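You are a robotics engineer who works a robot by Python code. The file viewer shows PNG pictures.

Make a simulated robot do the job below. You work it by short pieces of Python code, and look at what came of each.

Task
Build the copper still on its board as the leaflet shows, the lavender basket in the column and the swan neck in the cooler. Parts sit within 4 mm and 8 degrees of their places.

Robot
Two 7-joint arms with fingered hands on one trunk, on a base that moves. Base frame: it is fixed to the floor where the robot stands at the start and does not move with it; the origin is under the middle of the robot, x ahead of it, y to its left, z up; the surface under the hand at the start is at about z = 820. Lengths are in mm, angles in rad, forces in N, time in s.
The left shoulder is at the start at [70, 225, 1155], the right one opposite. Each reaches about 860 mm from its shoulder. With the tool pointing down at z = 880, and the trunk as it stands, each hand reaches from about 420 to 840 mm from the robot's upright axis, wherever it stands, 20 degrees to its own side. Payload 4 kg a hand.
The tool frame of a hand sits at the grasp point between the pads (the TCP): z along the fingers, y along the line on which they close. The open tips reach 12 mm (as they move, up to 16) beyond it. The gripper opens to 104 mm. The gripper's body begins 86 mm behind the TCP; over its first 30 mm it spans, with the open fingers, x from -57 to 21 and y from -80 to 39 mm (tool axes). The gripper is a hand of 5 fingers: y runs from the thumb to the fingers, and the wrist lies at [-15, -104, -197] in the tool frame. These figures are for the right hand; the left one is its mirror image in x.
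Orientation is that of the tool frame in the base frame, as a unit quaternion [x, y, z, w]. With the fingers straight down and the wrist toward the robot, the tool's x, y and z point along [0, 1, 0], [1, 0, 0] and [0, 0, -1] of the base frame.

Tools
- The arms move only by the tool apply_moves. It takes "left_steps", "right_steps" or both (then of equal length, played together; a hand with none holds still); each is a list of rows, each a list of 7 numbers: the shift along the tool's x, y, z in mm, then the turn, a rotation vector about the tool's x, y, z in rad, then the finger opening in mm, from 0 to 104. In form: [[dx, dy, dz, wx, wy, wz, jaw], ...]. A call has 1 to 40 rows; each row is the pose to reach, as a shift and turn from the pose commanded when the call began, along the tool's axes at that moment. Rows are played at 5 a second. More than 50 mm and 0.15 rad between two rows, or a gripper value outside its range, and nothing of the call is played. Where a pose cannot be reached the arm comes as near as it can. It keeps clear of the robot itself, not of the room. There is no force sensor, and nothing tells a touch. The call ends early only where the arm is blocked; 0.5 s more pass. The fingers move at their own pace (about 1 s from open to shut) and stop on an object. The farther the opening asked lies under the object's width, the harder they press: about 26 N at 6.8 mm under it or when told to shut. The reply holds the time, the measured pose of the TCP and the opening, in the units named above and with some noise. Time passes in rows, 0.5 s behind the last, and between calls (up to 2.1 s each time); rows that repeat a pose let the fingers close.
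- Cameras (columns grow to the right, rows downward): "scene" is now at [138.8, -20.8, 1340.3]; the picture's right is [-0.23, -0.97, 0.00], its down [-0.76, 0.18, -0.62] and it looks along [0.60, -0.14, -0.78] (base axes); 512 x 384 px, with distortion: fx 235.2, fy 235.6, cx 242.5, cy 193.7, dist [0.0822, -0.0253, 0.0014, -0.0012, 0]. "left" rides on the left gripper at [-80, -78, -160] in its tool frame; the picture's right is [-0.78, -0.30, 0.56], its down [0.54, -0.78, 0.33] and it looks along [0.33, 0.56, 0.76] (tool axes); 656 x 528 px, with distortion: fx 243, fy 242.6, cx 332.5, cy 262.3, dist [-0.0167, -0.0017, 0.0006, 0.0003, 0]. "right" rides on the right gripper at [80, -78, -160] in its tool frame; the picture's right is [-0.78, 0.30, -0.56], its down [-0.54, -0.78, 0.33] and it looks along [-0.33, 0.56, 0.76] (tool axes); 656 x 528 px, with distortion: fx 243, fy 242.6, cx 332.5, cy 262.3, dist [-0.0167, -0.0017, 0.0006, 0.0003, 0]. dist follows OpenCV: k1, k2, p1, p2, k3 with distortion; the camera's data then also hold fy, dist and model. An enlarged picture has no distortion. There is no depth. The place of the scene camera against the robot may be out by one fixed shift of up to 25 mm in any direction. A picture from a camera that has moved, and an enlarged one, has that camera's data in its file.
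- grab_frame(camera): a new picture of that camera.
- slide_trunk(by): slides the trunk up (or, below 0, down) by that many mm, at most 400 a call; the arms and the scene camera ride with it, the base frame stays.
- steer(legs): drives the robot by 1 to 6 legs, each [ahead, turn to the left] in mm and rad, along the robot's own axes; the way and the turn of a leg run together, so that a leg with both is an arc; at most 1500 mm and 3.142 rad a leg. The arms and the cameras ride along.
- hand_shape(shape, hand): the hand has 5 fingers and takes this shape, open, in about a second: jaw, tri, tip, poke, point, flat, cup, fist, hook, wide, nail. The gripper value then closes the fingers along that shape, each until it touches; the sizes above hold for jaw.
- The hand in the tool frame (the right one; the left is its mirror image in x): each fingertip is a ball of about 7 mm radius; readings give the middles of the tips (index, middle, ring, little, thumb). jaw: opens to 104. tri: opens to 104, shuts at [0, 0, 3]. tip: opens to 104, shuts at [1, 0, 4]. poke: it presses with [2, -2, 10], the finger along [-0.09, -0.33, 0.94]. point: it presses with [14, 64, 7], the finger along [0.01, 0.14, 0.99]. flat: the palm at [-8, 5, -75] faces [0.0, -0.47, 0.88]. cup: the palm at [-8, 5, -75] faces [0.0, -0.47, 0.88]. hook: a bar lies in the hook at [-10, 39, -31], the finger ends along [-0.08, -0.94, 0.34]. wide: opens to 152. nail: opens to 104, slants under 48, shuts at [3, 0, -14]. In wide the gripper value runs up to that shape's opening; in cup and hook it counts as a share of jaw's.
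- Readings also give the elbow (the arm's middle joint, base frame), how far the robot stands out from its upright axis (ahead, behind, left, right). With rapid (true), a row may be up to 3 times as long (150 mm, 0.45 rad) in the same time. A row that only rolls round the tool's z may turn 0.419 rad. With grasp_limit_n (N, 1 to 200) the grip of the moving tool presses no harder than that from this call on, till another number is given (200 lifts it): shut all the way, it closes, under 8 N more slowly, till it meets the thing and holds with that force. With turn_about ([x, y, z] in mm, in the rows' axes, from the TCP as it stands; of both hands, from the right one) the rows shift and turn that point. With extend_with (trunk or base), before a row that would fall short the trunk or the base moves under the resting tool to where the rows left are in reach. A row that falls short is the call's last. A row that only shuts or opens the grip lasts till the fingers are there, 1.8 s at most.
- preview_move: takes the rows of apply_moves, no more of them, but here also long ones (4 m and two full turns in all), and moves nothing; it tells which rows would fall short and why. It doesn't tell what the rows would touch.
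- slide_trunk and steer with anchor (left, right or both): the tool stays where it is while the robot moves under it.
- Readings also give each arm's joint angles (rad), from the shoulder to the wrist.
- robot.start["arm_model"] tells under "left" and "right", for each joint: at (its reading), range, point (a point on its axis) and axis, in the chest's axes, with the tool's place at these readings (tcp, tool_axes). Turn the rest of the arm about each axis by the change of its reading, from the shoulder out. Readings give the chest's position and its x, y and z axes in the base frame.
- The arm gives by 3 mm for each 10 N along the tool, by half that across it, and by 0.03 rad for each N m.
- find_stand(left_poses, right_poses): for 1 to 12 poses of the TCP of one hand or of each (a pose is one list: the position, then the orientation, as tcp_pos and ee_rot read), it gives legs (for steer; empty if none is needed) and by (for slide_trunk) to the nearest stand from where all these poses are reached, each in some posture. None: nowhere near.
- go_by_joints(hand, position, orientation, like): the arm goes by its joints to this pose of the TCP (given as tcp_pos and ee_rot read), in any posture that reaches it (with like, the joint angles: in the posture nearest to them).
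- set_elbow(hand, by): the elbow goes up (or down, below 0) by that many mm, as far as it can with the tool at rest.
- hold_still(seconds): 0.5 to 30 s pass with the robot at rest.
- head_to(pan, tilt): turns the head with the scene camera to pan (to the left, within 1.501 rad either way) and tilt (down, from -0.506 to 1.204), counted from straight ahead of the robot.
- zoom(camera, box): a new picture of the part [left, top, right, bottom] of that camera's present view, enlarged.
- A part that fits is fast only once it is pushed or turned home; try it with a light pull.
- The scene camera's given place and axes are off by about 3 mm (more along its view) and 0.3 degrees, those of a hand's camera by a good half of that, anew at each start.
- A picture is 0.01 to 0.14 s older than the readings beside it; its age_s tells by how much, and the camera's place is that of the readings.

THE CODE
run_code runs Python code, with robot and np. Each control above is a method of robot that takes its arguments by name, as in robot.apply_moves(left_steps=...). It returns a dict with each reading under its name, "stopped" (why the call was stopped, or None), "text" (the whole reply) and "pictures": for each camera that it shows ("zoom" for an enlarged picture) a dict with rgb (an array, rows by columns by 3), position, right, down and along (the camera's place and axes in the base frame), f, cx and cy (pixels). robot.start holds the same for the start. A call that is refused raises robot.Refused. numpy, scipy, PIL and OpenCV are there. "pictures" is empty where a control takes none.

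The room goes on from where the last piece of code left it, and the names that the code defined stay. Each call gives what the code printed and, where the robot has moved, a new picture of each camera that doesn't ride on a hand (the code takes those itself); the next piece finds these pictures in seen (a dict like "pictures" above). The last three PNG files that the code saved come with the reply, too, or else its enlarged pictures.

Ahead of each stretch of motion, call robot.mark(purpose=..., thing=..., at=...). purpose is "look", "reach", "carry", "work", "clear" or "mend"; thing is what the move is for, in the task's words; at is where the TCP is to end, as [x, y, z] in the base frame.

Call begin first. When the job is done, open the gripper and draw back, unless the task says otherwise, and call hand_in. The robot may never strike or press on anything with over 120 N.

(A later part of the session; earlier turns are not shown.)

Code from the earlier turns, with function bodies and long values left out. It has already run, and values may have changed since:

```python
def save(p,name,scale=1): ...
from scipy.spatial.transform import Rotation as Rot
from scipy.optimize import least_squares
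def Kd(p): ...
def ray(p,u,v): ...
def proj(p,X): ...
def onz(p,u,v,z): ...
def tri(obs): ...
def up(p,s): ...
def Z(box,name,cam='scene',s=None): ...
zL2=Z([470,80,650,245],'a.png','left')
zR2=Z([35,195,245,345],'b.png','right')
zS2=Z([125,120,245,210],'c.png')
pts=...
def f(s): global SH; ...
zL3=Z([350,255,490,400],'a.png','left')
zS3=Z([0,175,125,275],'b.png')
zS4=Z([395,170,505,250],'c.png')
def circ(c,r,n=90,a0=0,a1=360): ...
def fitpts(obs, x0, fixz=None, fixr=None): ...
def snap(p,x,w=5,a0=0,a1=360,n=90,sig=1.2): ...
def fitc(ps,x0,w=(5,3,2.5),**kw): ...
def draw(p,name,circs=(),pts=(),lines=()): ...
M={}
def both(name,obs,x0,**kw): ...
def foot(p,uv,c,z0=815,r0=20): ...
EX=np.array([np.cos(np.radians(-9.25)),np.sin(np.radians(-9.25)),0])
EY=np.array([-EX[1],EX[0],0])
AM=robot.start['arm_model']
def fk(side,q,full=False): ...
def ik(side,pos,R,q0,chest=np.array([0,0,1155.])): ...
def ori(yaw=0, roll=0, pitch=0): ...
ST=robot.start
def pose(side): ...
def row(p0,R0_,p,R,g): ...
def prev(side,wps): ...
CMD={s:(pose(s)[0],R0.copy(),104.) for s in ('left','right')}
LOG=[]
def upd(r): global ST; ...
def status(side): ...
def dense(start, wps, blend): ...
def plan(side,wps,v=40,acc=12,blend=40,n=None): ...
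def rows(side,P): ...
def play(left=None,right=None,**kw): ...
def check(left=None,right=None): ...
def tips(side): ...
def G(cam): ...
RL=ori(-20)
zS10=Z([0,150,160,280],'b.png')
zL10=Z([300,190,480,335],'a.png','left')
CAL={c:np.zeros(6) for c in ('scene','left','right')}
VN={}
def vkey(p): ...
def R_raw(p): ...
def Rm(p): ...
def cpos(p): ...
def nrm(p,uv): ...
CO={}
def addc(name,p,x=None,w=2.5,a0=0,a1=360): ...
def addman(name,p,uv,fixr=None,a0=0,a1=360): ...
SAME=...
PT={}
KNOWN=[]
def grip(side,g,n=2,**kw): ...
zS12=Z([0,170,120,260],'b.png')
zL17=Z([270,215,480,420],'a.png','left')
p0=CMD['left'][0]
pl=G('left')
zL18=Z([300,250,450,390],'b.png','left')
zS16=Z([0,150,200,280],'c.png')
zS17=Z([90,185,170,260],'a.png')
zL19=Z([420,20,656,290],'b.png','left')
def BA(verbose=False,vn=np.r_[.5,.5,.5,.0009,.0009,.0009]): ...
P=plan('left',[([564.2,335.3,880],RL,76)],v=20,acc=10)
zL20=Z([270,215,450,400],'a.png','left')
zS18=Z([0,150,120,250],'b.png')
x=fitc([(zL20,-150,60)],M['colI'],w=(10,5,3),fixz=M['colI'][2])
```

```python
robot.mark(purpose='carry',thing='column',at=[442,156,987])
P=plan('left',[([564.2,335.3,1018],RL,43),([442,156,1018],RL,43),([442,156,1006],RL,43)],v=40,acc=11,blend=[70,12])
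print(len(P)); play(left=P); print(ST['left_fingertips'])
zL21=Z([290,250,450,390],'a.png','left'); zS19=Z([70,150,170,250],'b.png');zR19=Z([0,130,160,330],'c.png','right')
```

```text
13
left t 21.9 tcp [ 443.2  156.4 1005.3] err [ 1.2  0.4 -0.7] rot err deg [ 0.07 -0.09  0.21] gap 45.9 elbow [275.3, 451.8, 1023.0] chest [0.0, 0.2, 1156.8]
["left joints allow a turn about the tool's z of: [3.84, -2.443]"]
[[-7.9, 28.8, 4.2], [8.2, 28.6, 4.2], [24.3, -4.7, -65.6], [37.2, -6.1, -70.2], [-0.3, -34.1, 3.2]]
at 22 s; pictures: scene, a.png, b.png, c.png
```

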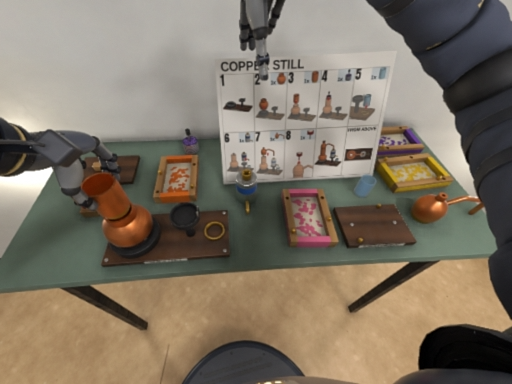

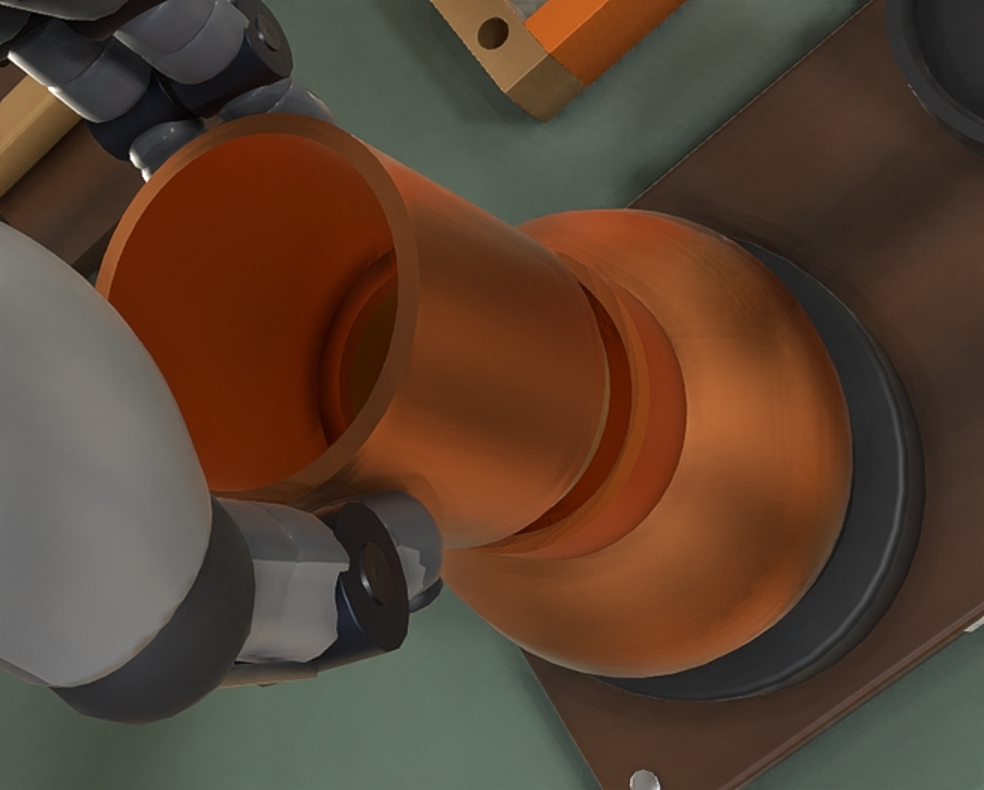

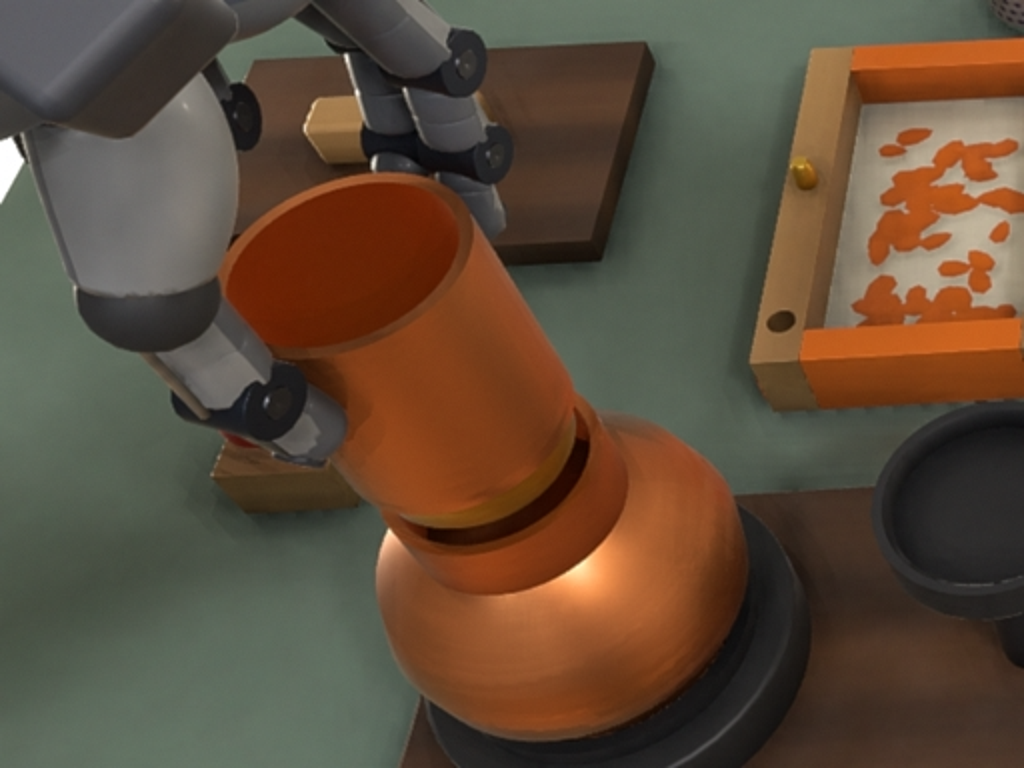

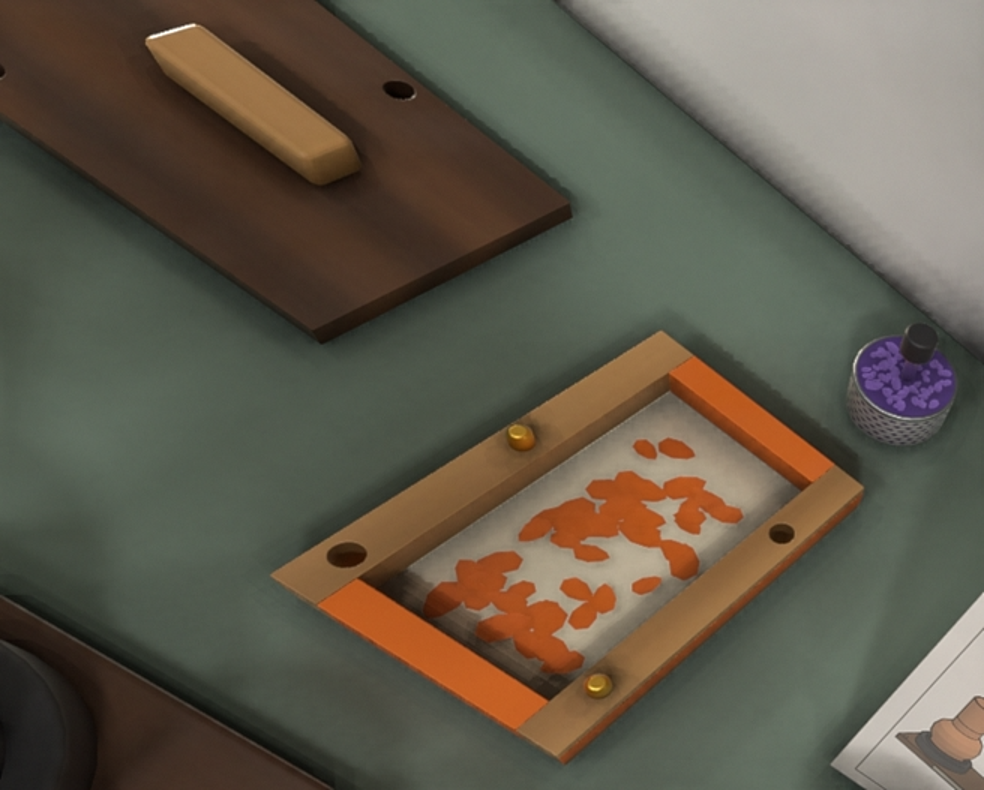

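```python
zt=1005.3+16
for p,a0,a1 in ((zL21,-150,60),(zS19,-200,110)):
    print('top',fitc([(p,a0,a1)],[443.5,156.5,zt,23.9],w=(12,5,3),fixz=zt), 'pot',fitc([(p,170,280)],[442.7,155.8,941,23.95],w=(8,4,3),fixz=941,fixr=23.95))
print('spigot S',fitpts([(zS19,[(410,521),(440,528),(480,524),(520,508),(555,477),(575,440)])],[443,156,947,22],fixz=zt-73.7))
print('spigot S',fitpts([(zS19,[(410,521),(440,528),(480,524),(520,508),(555,477),(575,440)])],[443,156,947,22],fixz=zt-73.7,fixr=21.6))
print('spigot L',fitpts([(zL21,[(598,322),(608,365),(608,405),(596,450),(572,488)])],[443,156,947,22],fixz=zt-73.7,fixr=21.6))
cs=[[443.5,156.5,zt,23.9],[442.7,155.8,941,23.95],[442.7,155.8,zt-73.7,21.6],[442.7,155.8,zt-61.5,26.9]]
draw(zL21,'a.png',cs);draw(zS19,'b.png',cs)
```

```text
top (array([ 443.09,  155.77, 1021.3 ,   23.61]), 0.033193997584344714) pot (array([443.15, 155.42, 941.  ,  23.95]), 0.03962036422682402)
top (array([ 442.68,  156.02, 1021.3 ,   25.19]), 0.168148579113776) pot (array([442.84, 155.92, 941.  ,  23.95]), 0.06485514780260182)
spigot S (array([442.95, 156.32, 947.6 ,  23.38]), 0.03449166433796691)
spigot S (array([440.97, 155.68, 947.6 ,  21.6 ]), 0.07212538423975978)
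spigot L (array([442.08, 154.84, 947.6 ,  21.6 ]), 0.1392388450661315)
at 22 s; pictures: a.png, b.png
```

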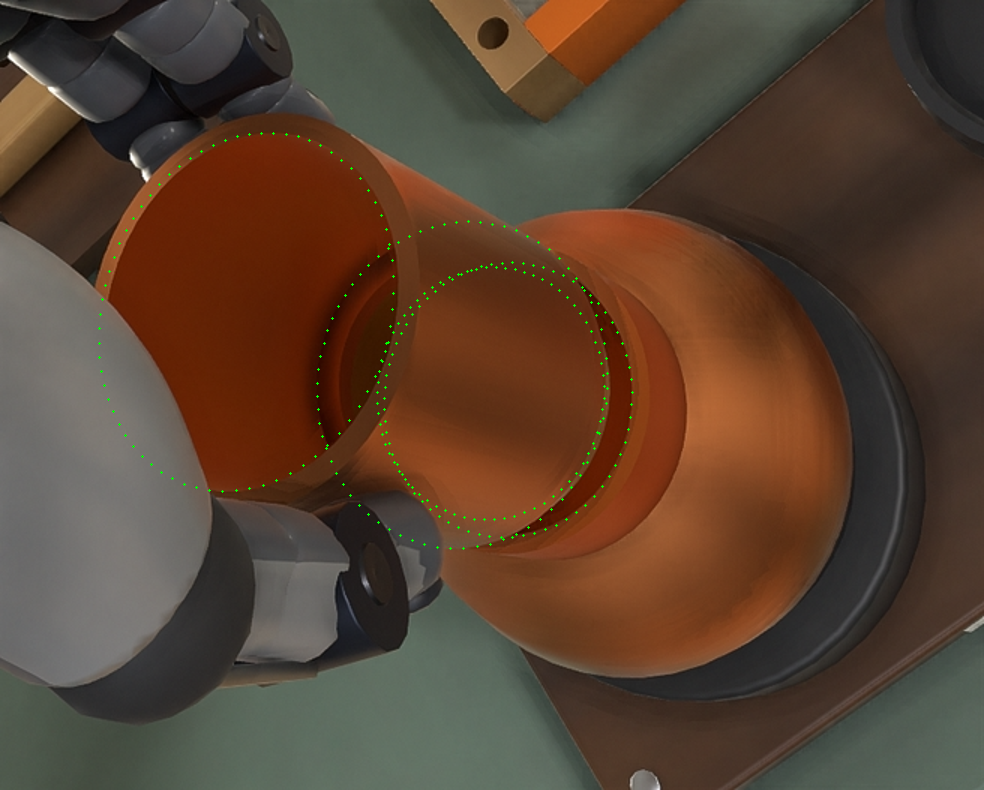

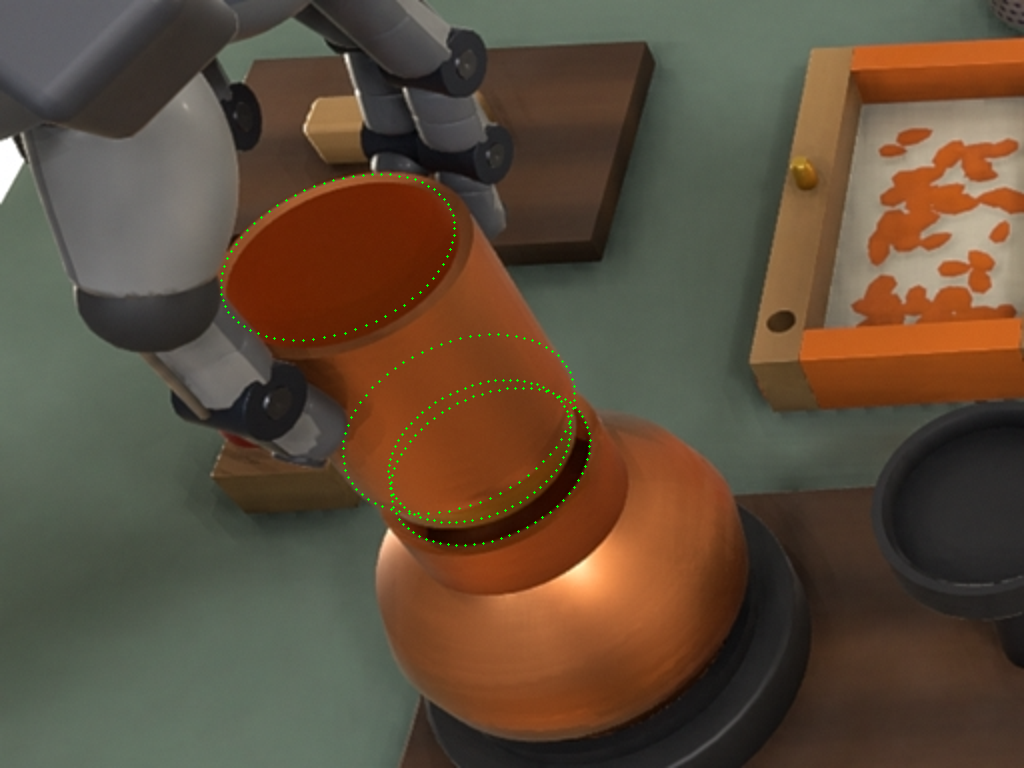

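```python
P=plan('left',[([442.2,156,984.5],RL,43)],v=6,acc=4)
play(left=P); print(ST['left_fingertips'])
zL22=Z([290,250,450,390],'a.png','left'); zS20=Z([70,150,170,250],'b.png')
```

```text
left t 23.4 tcp [441.9 155.9 987.2] err [-0.3 -0.1  2.7] rot err deg [-0.03 -0.16  0.37] gap 45.9 elbow [263.7, 454.4, 1015.1] chest [-0.2, -0.1, 1156.9]
["left joints allow a turn about the tool's z of: [3.84, -1.92]"]
[[-7.9, 28.8, 4.2], [8.2, 28.6, 4.2], [24.3, -4.7, -65.6], [37.2, -6.1, -70.2], [-0.3, -34.1, 3.2]]
at 23 s; pictures: scene, a.png, b.png
```

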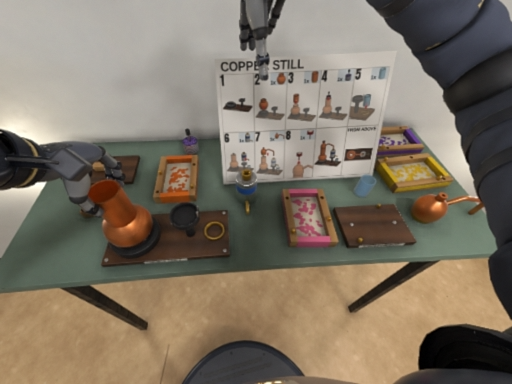

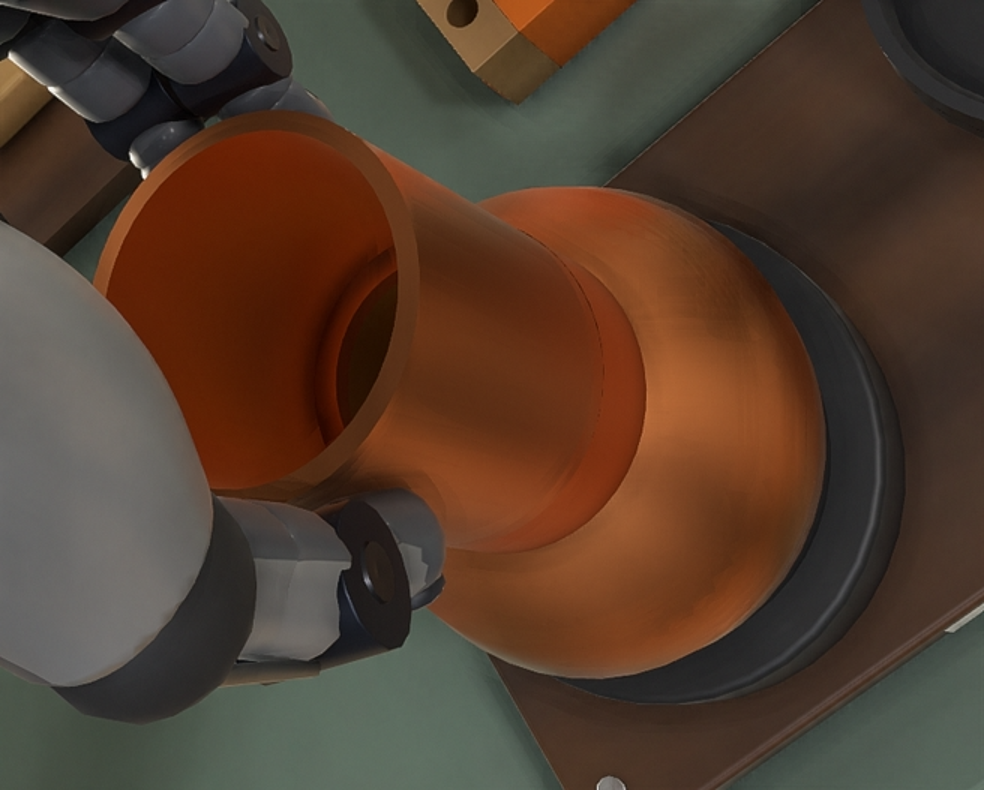

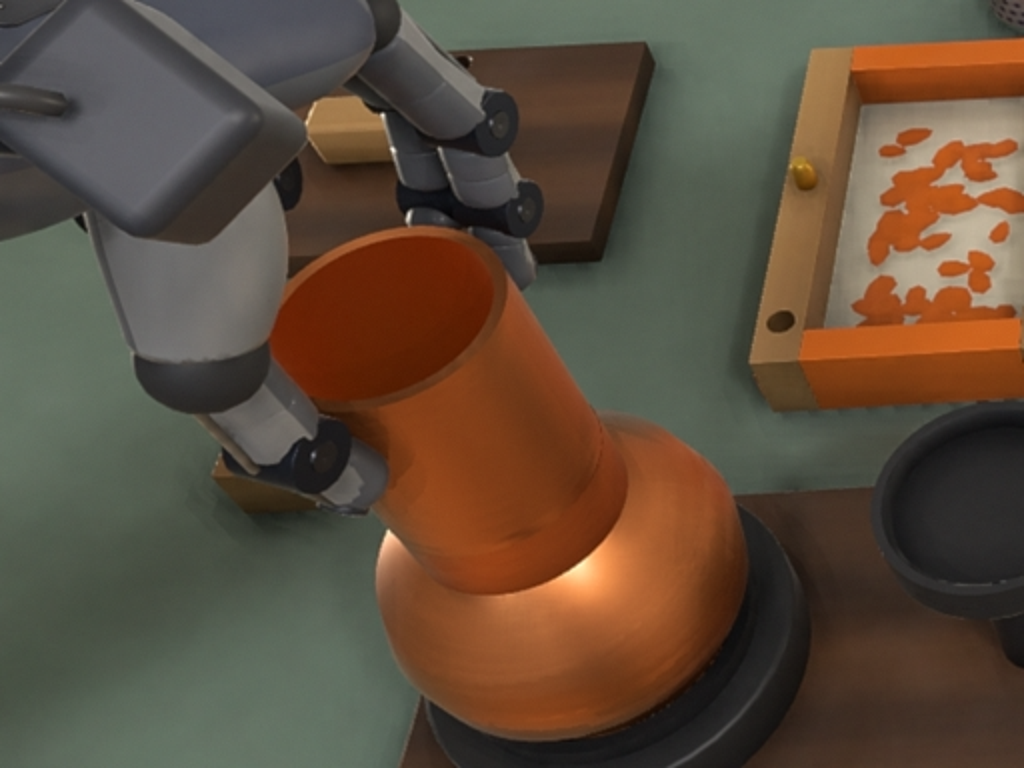

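```python
pT,RT=pose('left')
def ontool(p,u,v,xt,pT,RT):
    c=RT.T@(cpos(p)-pT); d=RT.T@ray(p,u,v); return c+d*(xt-c[0])/d[0]
print('PIP',ontool(zS20,496,122,-16,pT,RT),'DIP',ontool(zS20,526,211,-15,pT,RT),'MCP',ontool(zS20,380,25,-14,pT,RT),'thumb IP',ontool(zS20,322,457,-9,pT,RT))
print('DIP',ontool(zL22,268,35,-15,pT,RT),'thumbIP',ontool(zL22,378,570,-9,pT,RT))
print('PIP',ontool(zL17,248,93,-16,*[np.array(LOG[6]['left_tcp_pos']),Rot.from_quat(LOG[6]['left_ee_rot']).as_matrix()]),LOG[6]['t'])
for q in (onz(zL3,0,383,0),onz(zL3,182,318,0),onz(zS3,0,688,0)): print('skirting foot',q,q@EX)
for h in (60,80,100):
    print(h,[ (onz(p,u,v,h)@EX).round(1) for p,u,v in ((zL3,0,350),(zL3,175,285),(zS3,0,624),(zS10,0,627))])
print('back edge',[(q@EX).round(1) for q in (onz(zS2,0,188,821),onz(zS2,800,152,821),onz(zL2,0,305,821),onz(zL2,520,0,821),onz(zR2,712,0,821),onz(zR2,984,228,821))],PT['knob']@EX)
print(onz(zS2,0,188,821),onz(zS2,800,152,821), PT['sFL']-PT['sFR'])
pl=G('left'); save(pl,'a.png',1.5); pr=G('right'); save(pr,'b.png',1.5)
```

```text
PIP [-16.    43.78 -34.53] DIP [-15.    38.87  -9.06] MCP [-14.    30.68 -76.1 ] thumb IP [ -9.   -40.84 -18.95]
DIP [-15.    41.59  -6.58] thumbIP [ -9.   -39.25 -18.58]
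PIP [-16.    44.08 -33.37] 11.7
skirting foot [928.72 960.66   0.  ] 762.2258584553932
skirting foot [890.58 728.4    0.  ] 761.9121321707474
skirting foot [ 967.67 1201.16    0.  ] 762.0140073947418
60 [np.float64(777.4), np.float64(777.3), np.float64(783.2), np.float64(780.5)]
80 [np.float64(770.4), np.float64(770.3), np.float64(772.9), np.float64(770.2)]
100 [np.float64(763.4), np.float64(763.4), np.float64(762.6), np.float64(760.0)]
back edge [np.float64(769.9), np.float64(770.6), np.float64(771.3), np.float64(769.8), np.float64(770.7), np.float64(771.9)] 716.3164270519653
[814.85 213.73 821.  ] [766.45 -87.54 821.  ] [ 39.6  246.97  -0.01]
at 23 s; pictures: a.png, b.png
```

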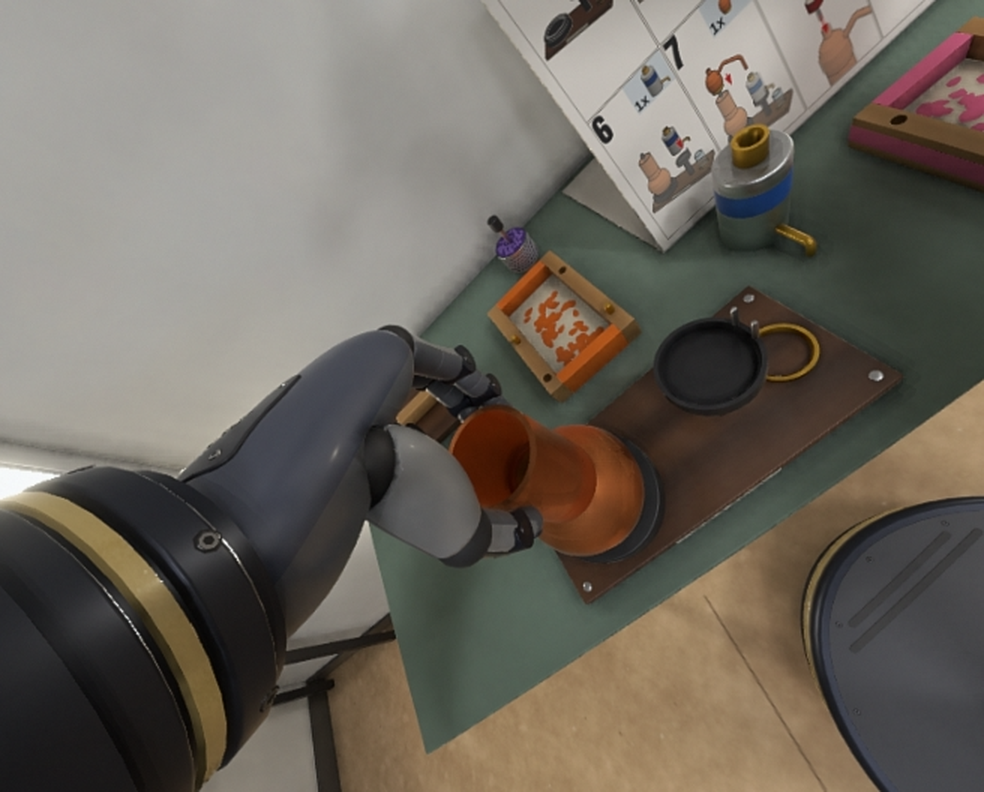

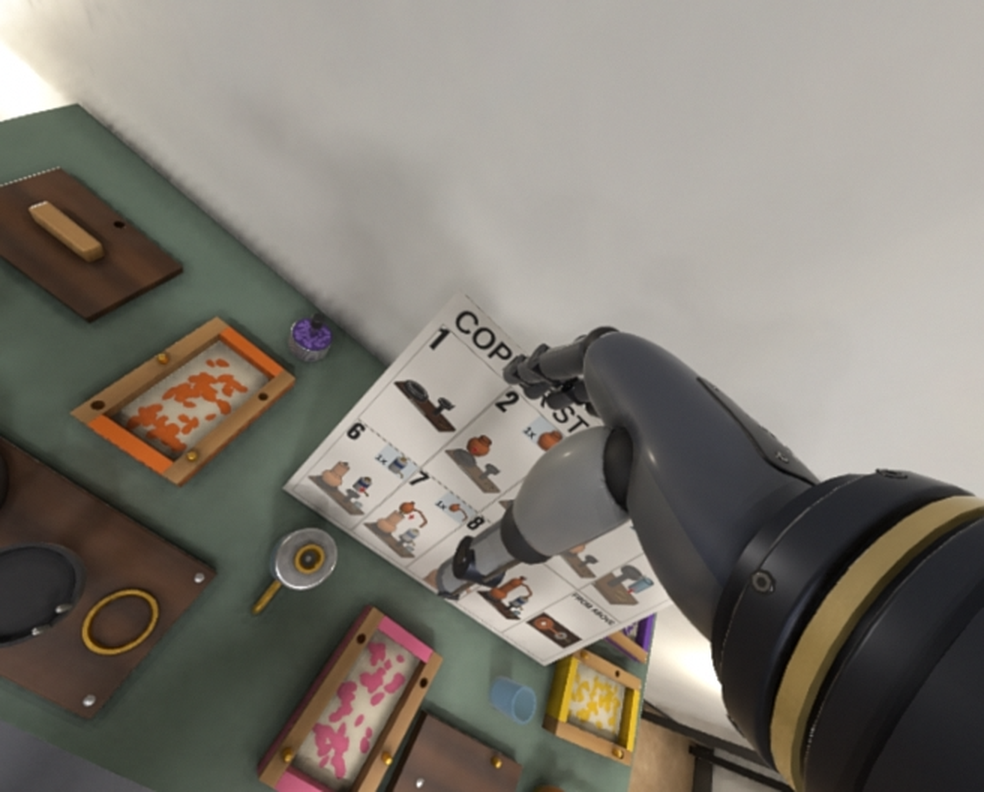

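```python
zLc=Z([420,60,620,300],'a.png','left')
print('pipe end',onz(zS4,708,404,822))
print('helmet foot',fitpts([(zS4,[(163,405),(180,451),(225,490),(280,511),(330,506)])],[360,-480,821,23],fixz=821))
for zz in (885,890,895,900): print(onz(zS4,465,239,zz))
def prev(side,wps):
    p0,Ra,_=CMD[side]; r=robot.preview_move(**{side+'_steps':[row(p0,Ra,p,R,80) for p,R in wps]}); print([l for l in r['text'].split('\n') if 'fingertips' not in l])
for yaw in (-10,0,15,30):
    print('yaw',yaw); prev('right',[([620,0,1050],ori(yaw)),([727,8,893],ori(yaw)),([700,8,1000],ori(yaw)),([442,156,1090],ori(yaw)),([442,156,1015],ori(yaw)),([442,156,1070],ori(yaw)),([452,-420,960],ori(yaw)),([452,-420,865],ori(yaw)),([415,-16,930],ori(yaw)),([415,-16,878],ori(yaw)),([370,-490,950],ori(yaw)),([370,-490,860],ori(yaw)),([442,156,1080],ori(yaw))])
```

```text
pipe end [ 335.32 -639.08  822.  ]
helmet foot (array([-88415.16, 147580.58,    821.  , 172647.75]), 0.19534333009505644)
[ 363.14 -541.76  885.  ]
[ 360.53 -535.78  890.  ]
[ 357.91 -529.8   895.  ]
[ 355.29 -523.82  900.  ]
yaw -10
['right hand would fall short: row 4, 5, 6, 11, 13 (row 4: the arm would meet the other arm; short by 4.0 mm and 0.0 rad; another posture of the arm reaches the last pose; with extend_with the robot looks for a place from which the rows are in reach)']
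yaw 0
['right hand would fall short: row 5, 6, 11, 13 (row 5: the arm would meet the other arm; short by 45.0 mm and 0.0 rad; another posture of the arm reaches the last pose; with extend_with the robot looks for a place from which the rows are in reach)']
yaw 15
['right hand would fall short: row 11, 12 (row 11: joint 7 at its end (1 is at the shoulder); short by 73.0 mm and 0.0 rad; another posture of the arm reaches the last pose; with extend_with the robot looks for a place from which the rows are in reach)']
yaw 30
['right hand would fall short: row 7, 8, 9, 11, 13 (row 7: joint 7 at its end (1 is at the shoulder); short by 99.0 mm and 0.0 rad; another posture of the arm reaches the last pose; with extend_with the robot looks for a place from which the rows are in reach)']
at 23 s; pictures: scene, a.png
```

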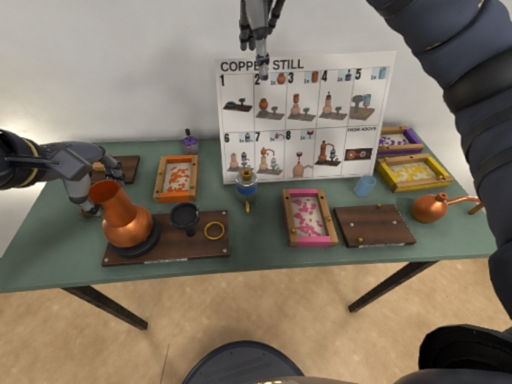

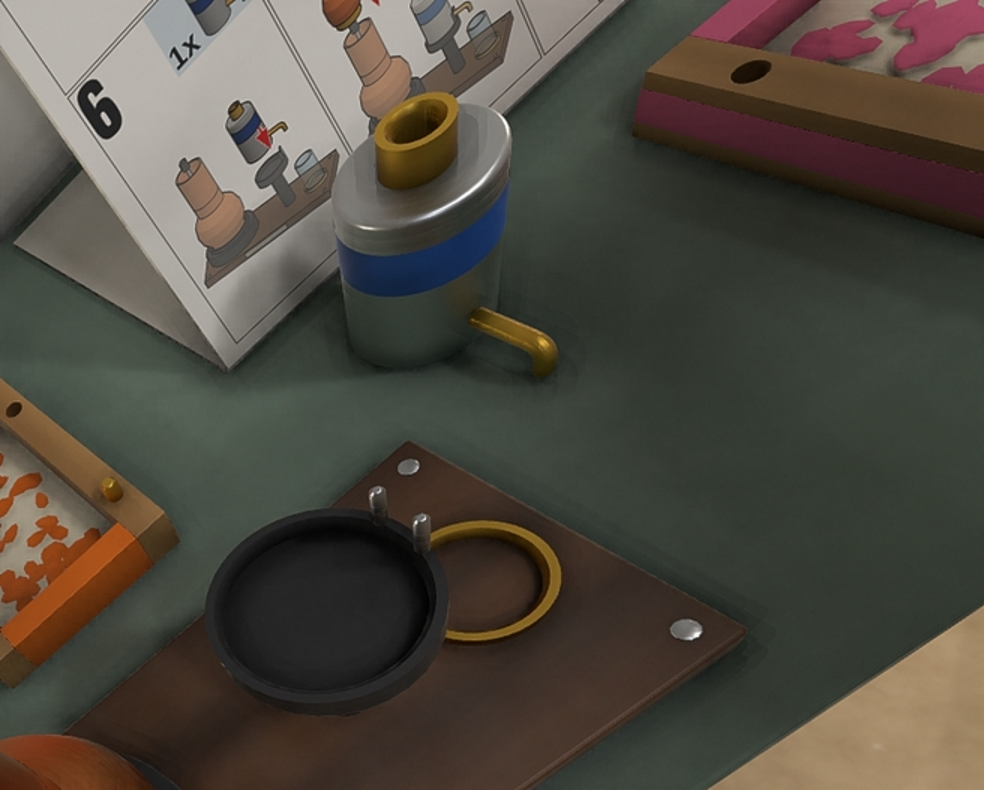

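```python
def postures(side,pos,R,chest=np.array([0,0,1156.]),qs=None):
    rg=np.array(AM[side]['range']); out=[]
    q=np.array(ST[side+'_joint angles']) if qs is None else np.array(qs)
    for q3 in np.arange(-1.8,1.21,.3):
        def g(x):
            qq=np.r_[x[:2],q3,x[2:]]; T,Rt=fk(side,qq); return np.r_[T+chest-pos,300*Rot.from_matrix(Rt@R.T).as_rotvec()]
        idx=[0,1,3,4,5,6]; s=least_squares(g,np.clip(q[idx],rg[idx,0]+.05,rg[idx,1]-.05),bounds=(rg[idx,0]+.02,rg[idx,1]-.02),max_nfev=40)
        if np.linalg.norm(s.fun)<1:
            qq=np.r_[s.x[:2],q3,s.x[2:]]; P=fk(side,qq,True)[2]; out.append((qq,P[3]+chest,np.min(np.minimum(qq-rg[:,0],rg[:,1]-qq))))
    return out
def summ(side,name,pos,yaws,roll=0,**kw):
    for y in yaws:
        o=postures(side,np.array(pos,float),ori(y,roll),**kw)
        if o:
            b=max(o,key=lambda a:a[2]); print(name,y,'n',len(o),'margin %.2f'%b[2],b[0],'elbow',b[1].round(0))
        else: print(name,y,'none')
summ('right','basket',[727,8,893],(-10,10))
summ('right','col hi',[442,156,1090],(-30,-15,0,20))
summ('right','col',[442,156,1015],(-30,-15,0,20))
summ('right','helmet',[358,-520,860],(-30,-15,0,15))
summ('right','glass',[452,-420,865],(-30,-15,0,15))
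summ('right','ring',[415,-16,880],(-15,0,15,30))
summ('right','cooler',[507,-115,885],(-70,-50,-30))
summ('right','cup',[425,37,970],(20,40,60))
```

```text
basket -10 n 4 margin 0.39 [ 1.42 -0.01 -1.5   0.81 -2.3   1.19 -2.02] elbow [ 396. -202. 1109.]
basket 10 n 4 margin 0.49 [ 1.42  0.08 -1.5   0.89 -2.15  1.02 -2.38] elbow [ 397. -233. 1108.]
col hi -30 n 2 margin 0.10 [ 2.26 -0.3  -1.8   1.38 -1.39  1.64 -1.06] elbow [ 311. -108. 1349.]
col hi -15 n 2 margin 0.18 [ 1.95 -0.2  -1.5   1.51 -1.81  1.83 -1.24] elbow [ 366. -141. 1275.]
col hi 0 n 2 margin 0.29 [ 1.95 -0.11 -1.5   1.61 -1.84  1.68 -1.44] elbow [ 372. -168. 1277.]
col hi 20 n 3 margin 0.39 [ 1.93 -0.01 -1.5   1.7  -1.84  1.47 -1.74] elbow [ 378. -203. 1275.]
col -30 n 1 margin 0.09 [ 2.04 -0.31 -1.8   1.45 -1.59  1.66 -0.93] elbow [ 347. -105. 1291.]
col -15 n 2 margin 0.17 [ 2.06 -0.24 -1.8   1.58 -1.67  1.53 -1.09] elbow [ 352. -129. 1299.]
col 0 n 2 margin 0.26 [ 1.69 -0.12 -1.5   1.68 -2.08  1.75 -1.4 ] elbow [ 392. -164. 1197.]
col 20 n 3 margin 0.39 [ 1.69 -0.01 -1.5   1.77 -2.08  1.53 -1.7 ] elbow [ 397. -200. 1196.]
helmet -30 n 4 margin 0.34 [ 1.4   1.92 -1.8   2.17 -2.37  0.84 -2.  ] elbow [ -24. -542. 1168.]
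helmet -15 n 4 margin 0.40 [ 1.41  1.95 -1.8   2.11 -2.15  0.66 -2.44] elbow [ -35. -538. 1169.]
helmet 0 n 3 margin 0.16 [ 0.51  1.99 -1.2   2.02 -1.72  0.21 -2.84] elbow [  19. -535. 1261.]
helmet 15 n 1 margin 0.34 [-0.07  2.12 -0.9   1.92 -2.53 -0.26 -2.07] elbow [  93. -514. 1314.]
glass -30 n 7 margin 0.35 [ 1.47  1.51 -1.8   2.16 -2.43  1.14 -1.7 ] elbow [ 110. -553. 1148.]
glass -15 n 9 margin 0.38 [-0.33  1.57  0.    2.13 -2.35  0.93 -2.02] elbow [  89. -555. 1150.]
glass 0 n 8 margin 0.44 [ 1.48  1.61 -1.8   2.07 -2.15  0.75 -2.43] elbow [  75. -556. 1151.]
glass 15 n 7 margin 0.17 [-0.18  1.79 -0.3   1.99 -1.77  0.41 -2.83] elbow [ 100. -549. 1217.]
ring -15 n 1 margin 0.24 [ 1.52  0.28 -1.8   2.16 -2.29  1.77 -0.98] elbow [ 391. -298. 1134.]
ring 0 n 3 margin 0.29 [ 1.51  0.38 -1.8   2.23 -2.39  1.62 -1.23] elbow [ 383. -328. 1131.]
ring 15 n 3 margin 0.25 [ 1.5   0.48 -1.8   2.26 -2.44  1.43 -1.49] elbow [ 371. -359. 1131.]
ring 30 n 4 margin 0.25 [ 1.51  0.57 -1.8   2.26 -2.42  1.21 -1.77] elbow [ 358. -386. 1133.]
cooler -70 n 1 margin 0.10 [ 1.57  0.34 -1.8   1.74 -1.93  1.91 -0.53] elbow [ 387. -317. 1152.]
cooler -50 n 1 margin 0.20 [ 1.57  0.43 -1.8   1.89 -2.11  1.81 -0.8 ] elbow [ 378. -344. 1151.]
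cooler -30 n 3 margin 0.35 [ 1.56  0.53 -1.8   2.01 -2.26  1.66 -1.09] elbow [ 364. -376. 1148.]
cup 20 n 3 margin 0.35 [ 1.87  0.32 -1.8   2.16 -2.08  1.28 -1.52] elbow [ 377. -310. 1245.]
cup 40 n 4 margin 0.36 [ 1.84  0.43 -1.8   2.15 -2.04  1.04 -1.92] elbow [ 368. -345. 1235.]
cup 60 n 4 margin 0.42 [ 1.82  0.5  -1.8   2.09 -1.84  0.83 -2.44] elbow [ 361. -365. 1226.]
at 23 s; pictures: none, as the robot has not moved
```

```python
summ('left','therm',[552,266,862],(-80,-60)); summ('left','top',[442,156,1115],(-80,-60))
robot.mark(purpose='clear',thing='column',at=[552,280,1010])
p0=CMD['left'][0].copy(); p0[2]=987
play(left=[(p0,RL,60),(p0,RL,76)])
RL2=ori(-80)
P=plan('left',[([442.2,156,1045],RL,76),([552,285,1045],ori(-70),66),([552,285,1010],RL2,56)],v=42,acc=14,blend=[22,40])
print(len(P)); check(left=P)
```

```text
therm -80 n 7 margin 0.82 [ 1.32  0.98 -1.5   1.43  2.04 -1.08 -1.13] elbow [ 265.  488. 1109.]
therm -60 n 8 margin 0.91 [ 1.09  1.04 -1.2   1.6   1.71 -0.98 -0.65] elbow [ 235.  501. 1078.]
top -80 n 8 margin 0.60 [ 1.68  0.98 -1.2   1.91  2.04 -1.38 -0.37] elbow [ 268.  488. 1185.]
top -60 n 9 margin 0.47 [ 1.47  0.95 -0.9   2.04  1.75 -1.47  0.08] elbow [ 275.  484. 1147.]
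left t 25.0 tcp [441.5 155.6 987.4] err [-0.7 -0.4  0.4] rot err deg [0.   0.   0.21] gap 77.1 elbow [262.2, 452.8, 1015.8] chest [0.0, 0.0, 1156.8]
["left joints allow a turn about the tool's z of: [3.84, -1.92]"]
13
every row is in reach
left fingertips at the last pose, as now bent (base frame): [[551.0, 239.0, 1006.0], [567.0, 242.0, 1006.0], [575.0, 296.0, 1066.0], [586.0, 300.0, 1073.0], [543.0, 332.0, 1007.0]]
at 25 s; pictures: scene
```

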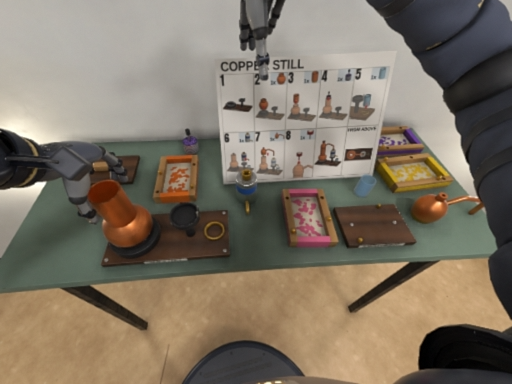

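```python
play(left=P)
robot.mark(purpose='reach',thing='lavender basket',at=[727,8,893])
r=upd(robot.hand_shape(shape='tri',hand='right')); print(ST['right_fingertips'],ST['right_tcp_pos'],ST['right_ee_rot'])
pl=G('left'); save(pl,'a.png',1.5)
zS21=Z([70,150,170,250],'b.png')
RB=ori(-5)
Pb=plan('right',[([600,0,1100],RB,60),([690,8,965],RB,30),([722,8,925],RB,28)],v=42,acc=12,blend=[70,40])
print(len(Pb)); check(right=Pb)
for w in Pb: print(w[0],round(w[2]), 'EX %.0f EY %.0f'%(w[0]@EX,w[0]@EY))
```

```text
left t 28.0 tcp [ 552.2  284.7 1009.7] err [ 0.2 -0.3 -0.3] rot err deg [ 0.01 -0.11  0.1 ] gap 55.3 elbow [283.3, 454.9, 1055.6] chest [0.5, 0.1, 1153.7]
["left joints allow a turn about the tool's z of: [1.92, -4.014]"]
[[8.4, 58.1, 3.4], [-9.6, 58.5, 3.9], [-25.0, -7.0, -52.7], [-36.5, -8.8, -57.2], [-0.2, -59.2, 2.7]] [569.4, -142.7, 1136.7] [0.707, 0.707, 0.0, 0.0]
12
every row is in reach
right fingertips at the last pose, as now bent (base frame): [[782.0, 13.0, 923.0], [781.0, -5.0, 922.0], [714.0, -16.0, 979.0], [711.0, -27.0, 983.0], [664.0, 14.0, 924.0]]
[ 570.48 -137.31 1135.38] 102 EX 585 EY -44
[ 574.02 -120.83 1131.14] 97 EX 586 EY -27
[ 579.93  -93.37 1124.06] 89 EX 587 EY 1
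[ 588.18  -56.12 1114.09] 77 EX 590 EY 39
[ 601.83  -22.08 1095.79] 65 EX 598 EY 75
[ 622.02   -1.6  1066.73] 54 EX 614 EY 98
[ 644.74    3.98 1032.89] 45 EX 636 EY 108
[667.6    6.01 998.59] 37 EX 658 EY 113
[690.15   7.48 966.27] 32 EX 680 EY 118
[707.58   7.96 943.14] 29 EX 697 EY 122
[718.38   8.   929.52] 28 EX 708 EY 123
[722.   8. 925.] 28 EX 711 EY 124
at 29 s; pictures: scene, a.png, b.png
```

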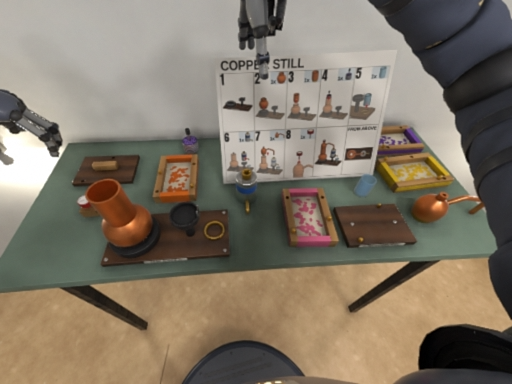

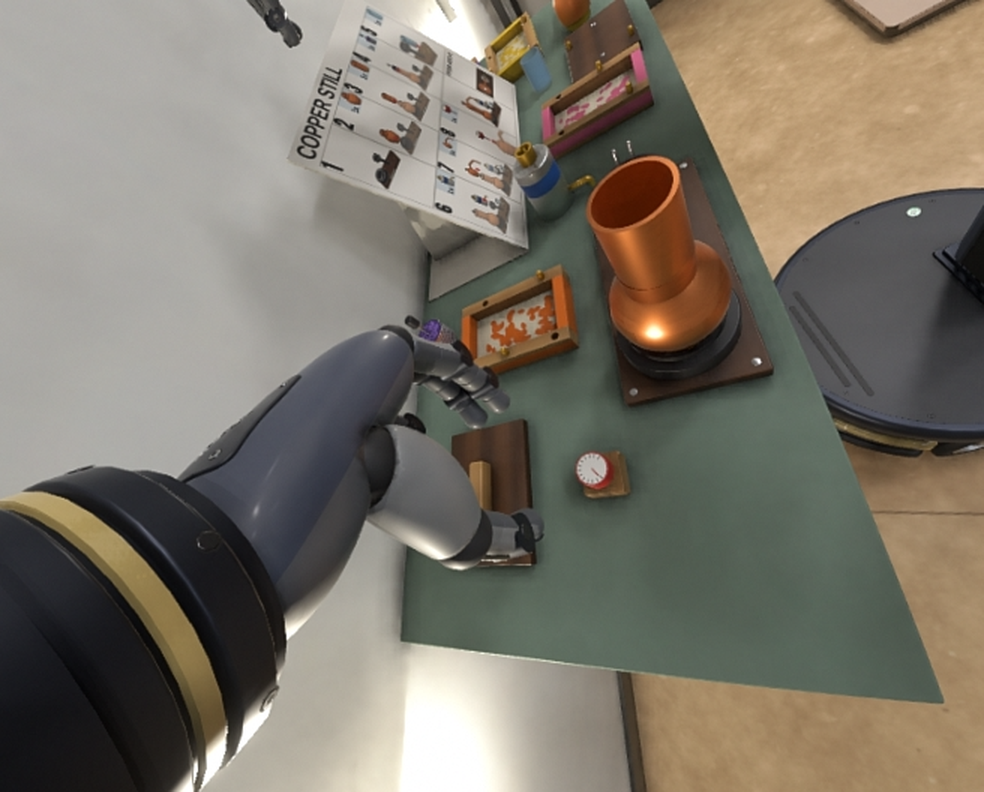

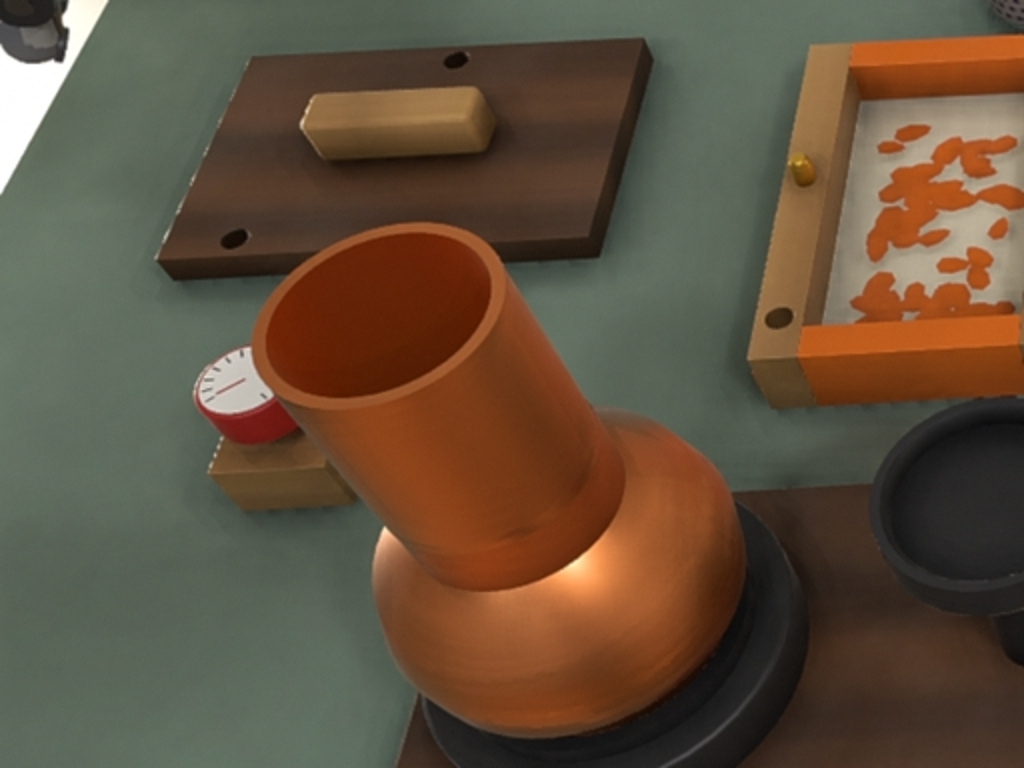

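```python
zL23=Z([360,90,530,280],'a.png','left'); zL24=Z([300,0,450,150],None,'left'); zL25=Z([350,275,450,355],None,'left')
play(right=Pb); print(ST['right_fingertips'])
pr=G('right'); save(pr,'b.png',1.5)
zR20=Z([230,220,400,380],'c.png','right')
```

```text
right t 31.8 tcp [722.9   8.7 927.5] err [0.9 0.7 2.5] rot err deg [ 0.16 -0.01  0.22] gap 27.5 elbow [397.2, -218.0, 1109.1] chest [-0.1, -0.3, 1155.9]
["right joints allow a turn about the tool's z of: [0.524, -0.698]"]
[[8.6, 21.2, 4.1], [-8.9, 21.5, 3.9], [-24.0, -7.0, -54.9], [-37.8, -7.8, -62.3], [-0.2, -22.3, 2.9]]
at 32 s; pictures: scene, a.png, b.png, c.png
```

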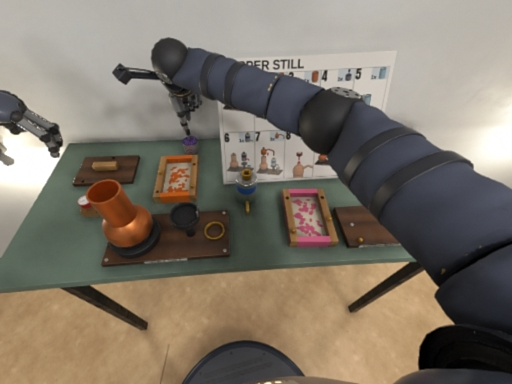

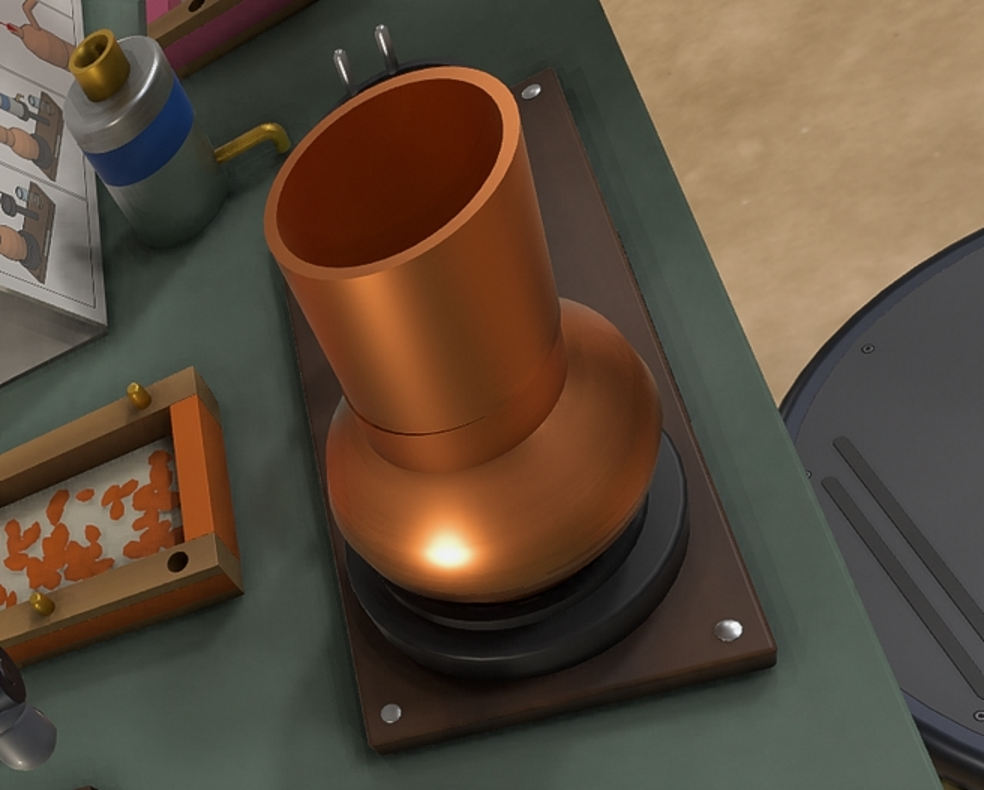

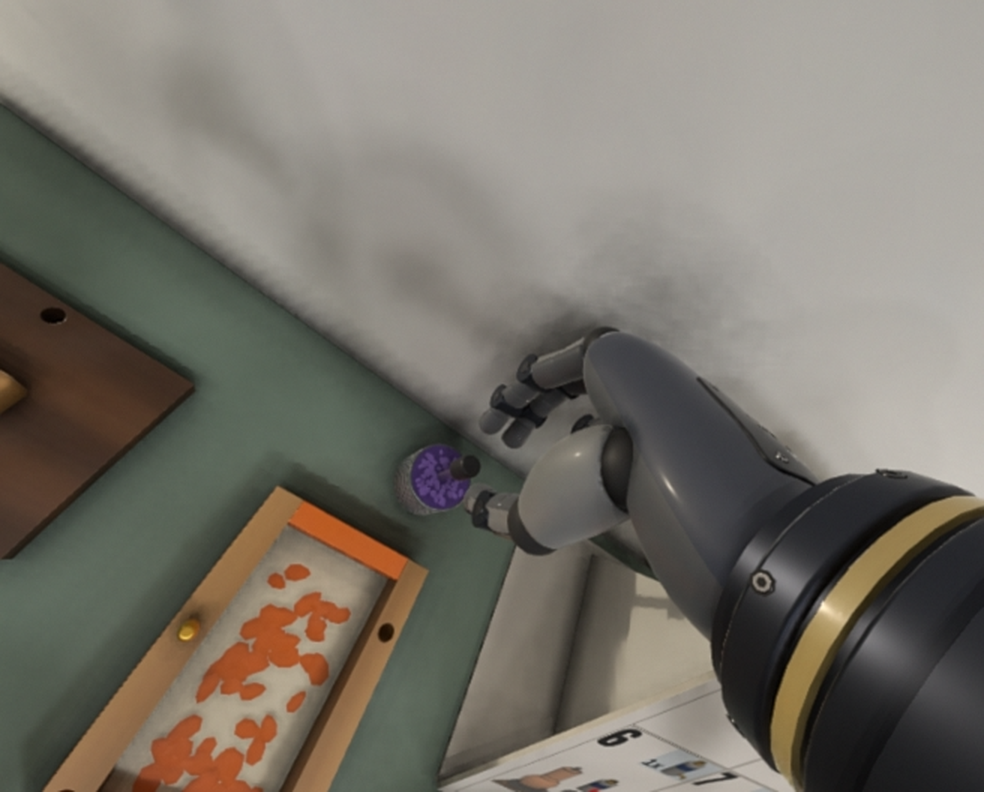

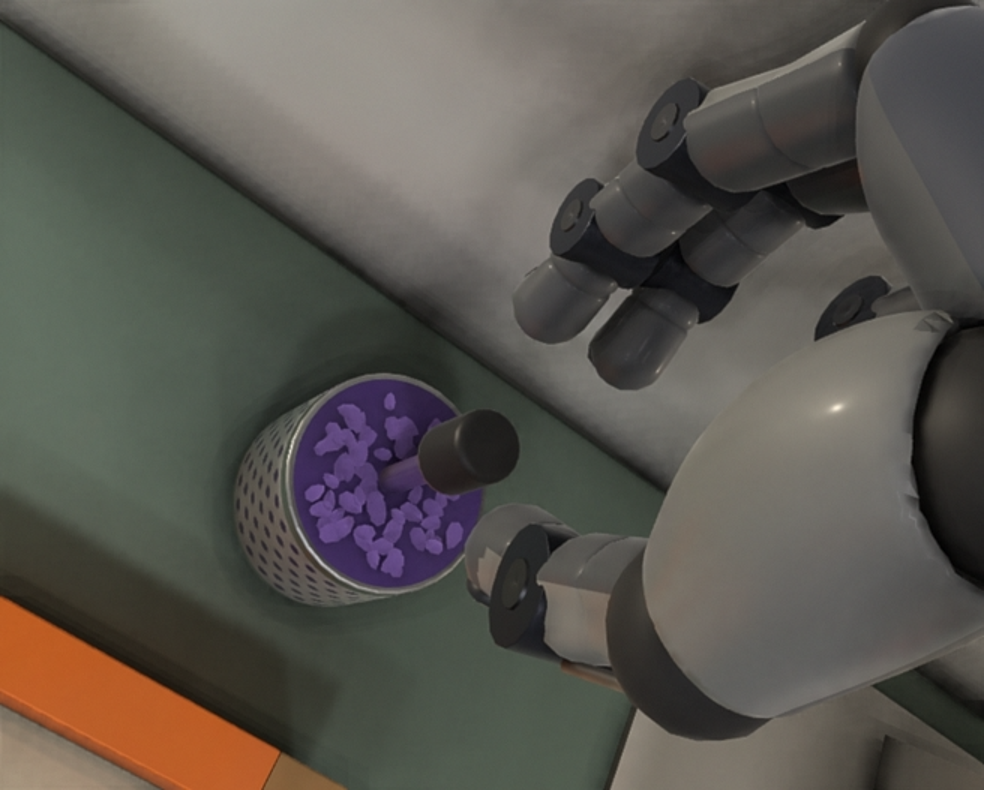

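```python
zR21=Z([0,190,300,528],'a.png','right'); zS22=Z([150,80,240,160],'b.png'); zL26=Z([230,150,340,250],'c.png','left')
pts['knob']+=[(zR20,488,444)]
pts['sFL']+=[(zL23,391,713)];pts['sNL']+=[(zL23,728.5,630.5)];pts['sNR']+=[(zL23,531.5,92),(zLc,686,629.5)];pts['sFR']+=[(zLc,408.5,467)]
pts['holeN']+=[(zL23,177.5,561),(zS21,778.5,317)];pts['holeF']+=[(zLc,14,409.5)]
pts['lidhole']+=[(zS21,234.5,238)]
pts['pinF']+=[(zLc,377,493),(zL23,339,55)];pts['pinN']+=[(zLc,421.5,520),(zL23,381,31)]
both('ctO',[(zL23,[(264,225),(340,278),(520,125),(450,66)]),(zS21,[(252,355),(330,409),(504,285),(420,222)])],[442,156,1002,27])
both('ctI',[(zL23,[(276,222),(340,268),(503,125),(445,78)]),(zS21,[(266,352),(330,398),(490,285),(420,231)])],[442,156,1002,24])
for k in('ctO','ctI'):
    for p in (zL23,zS21): addc(k,p)
addc('ringO',zLc,w=5,a0=170,a1=400); addc('inletO',zLc,w=4); addc('inletO',zL23,w=4)
```

```text
ctO [ 439.63  154.72 1003.18   26.78] 0.14 [ 440.06  154.71 1003.03   26.95] 0.1
ctI [ 439.74  154.87 1003.16   23.95] 0.16 [ 440.09  154.8  1002.94   23.84] 0.05
at 32 s; pictures: a.png, b.png, c.png
```

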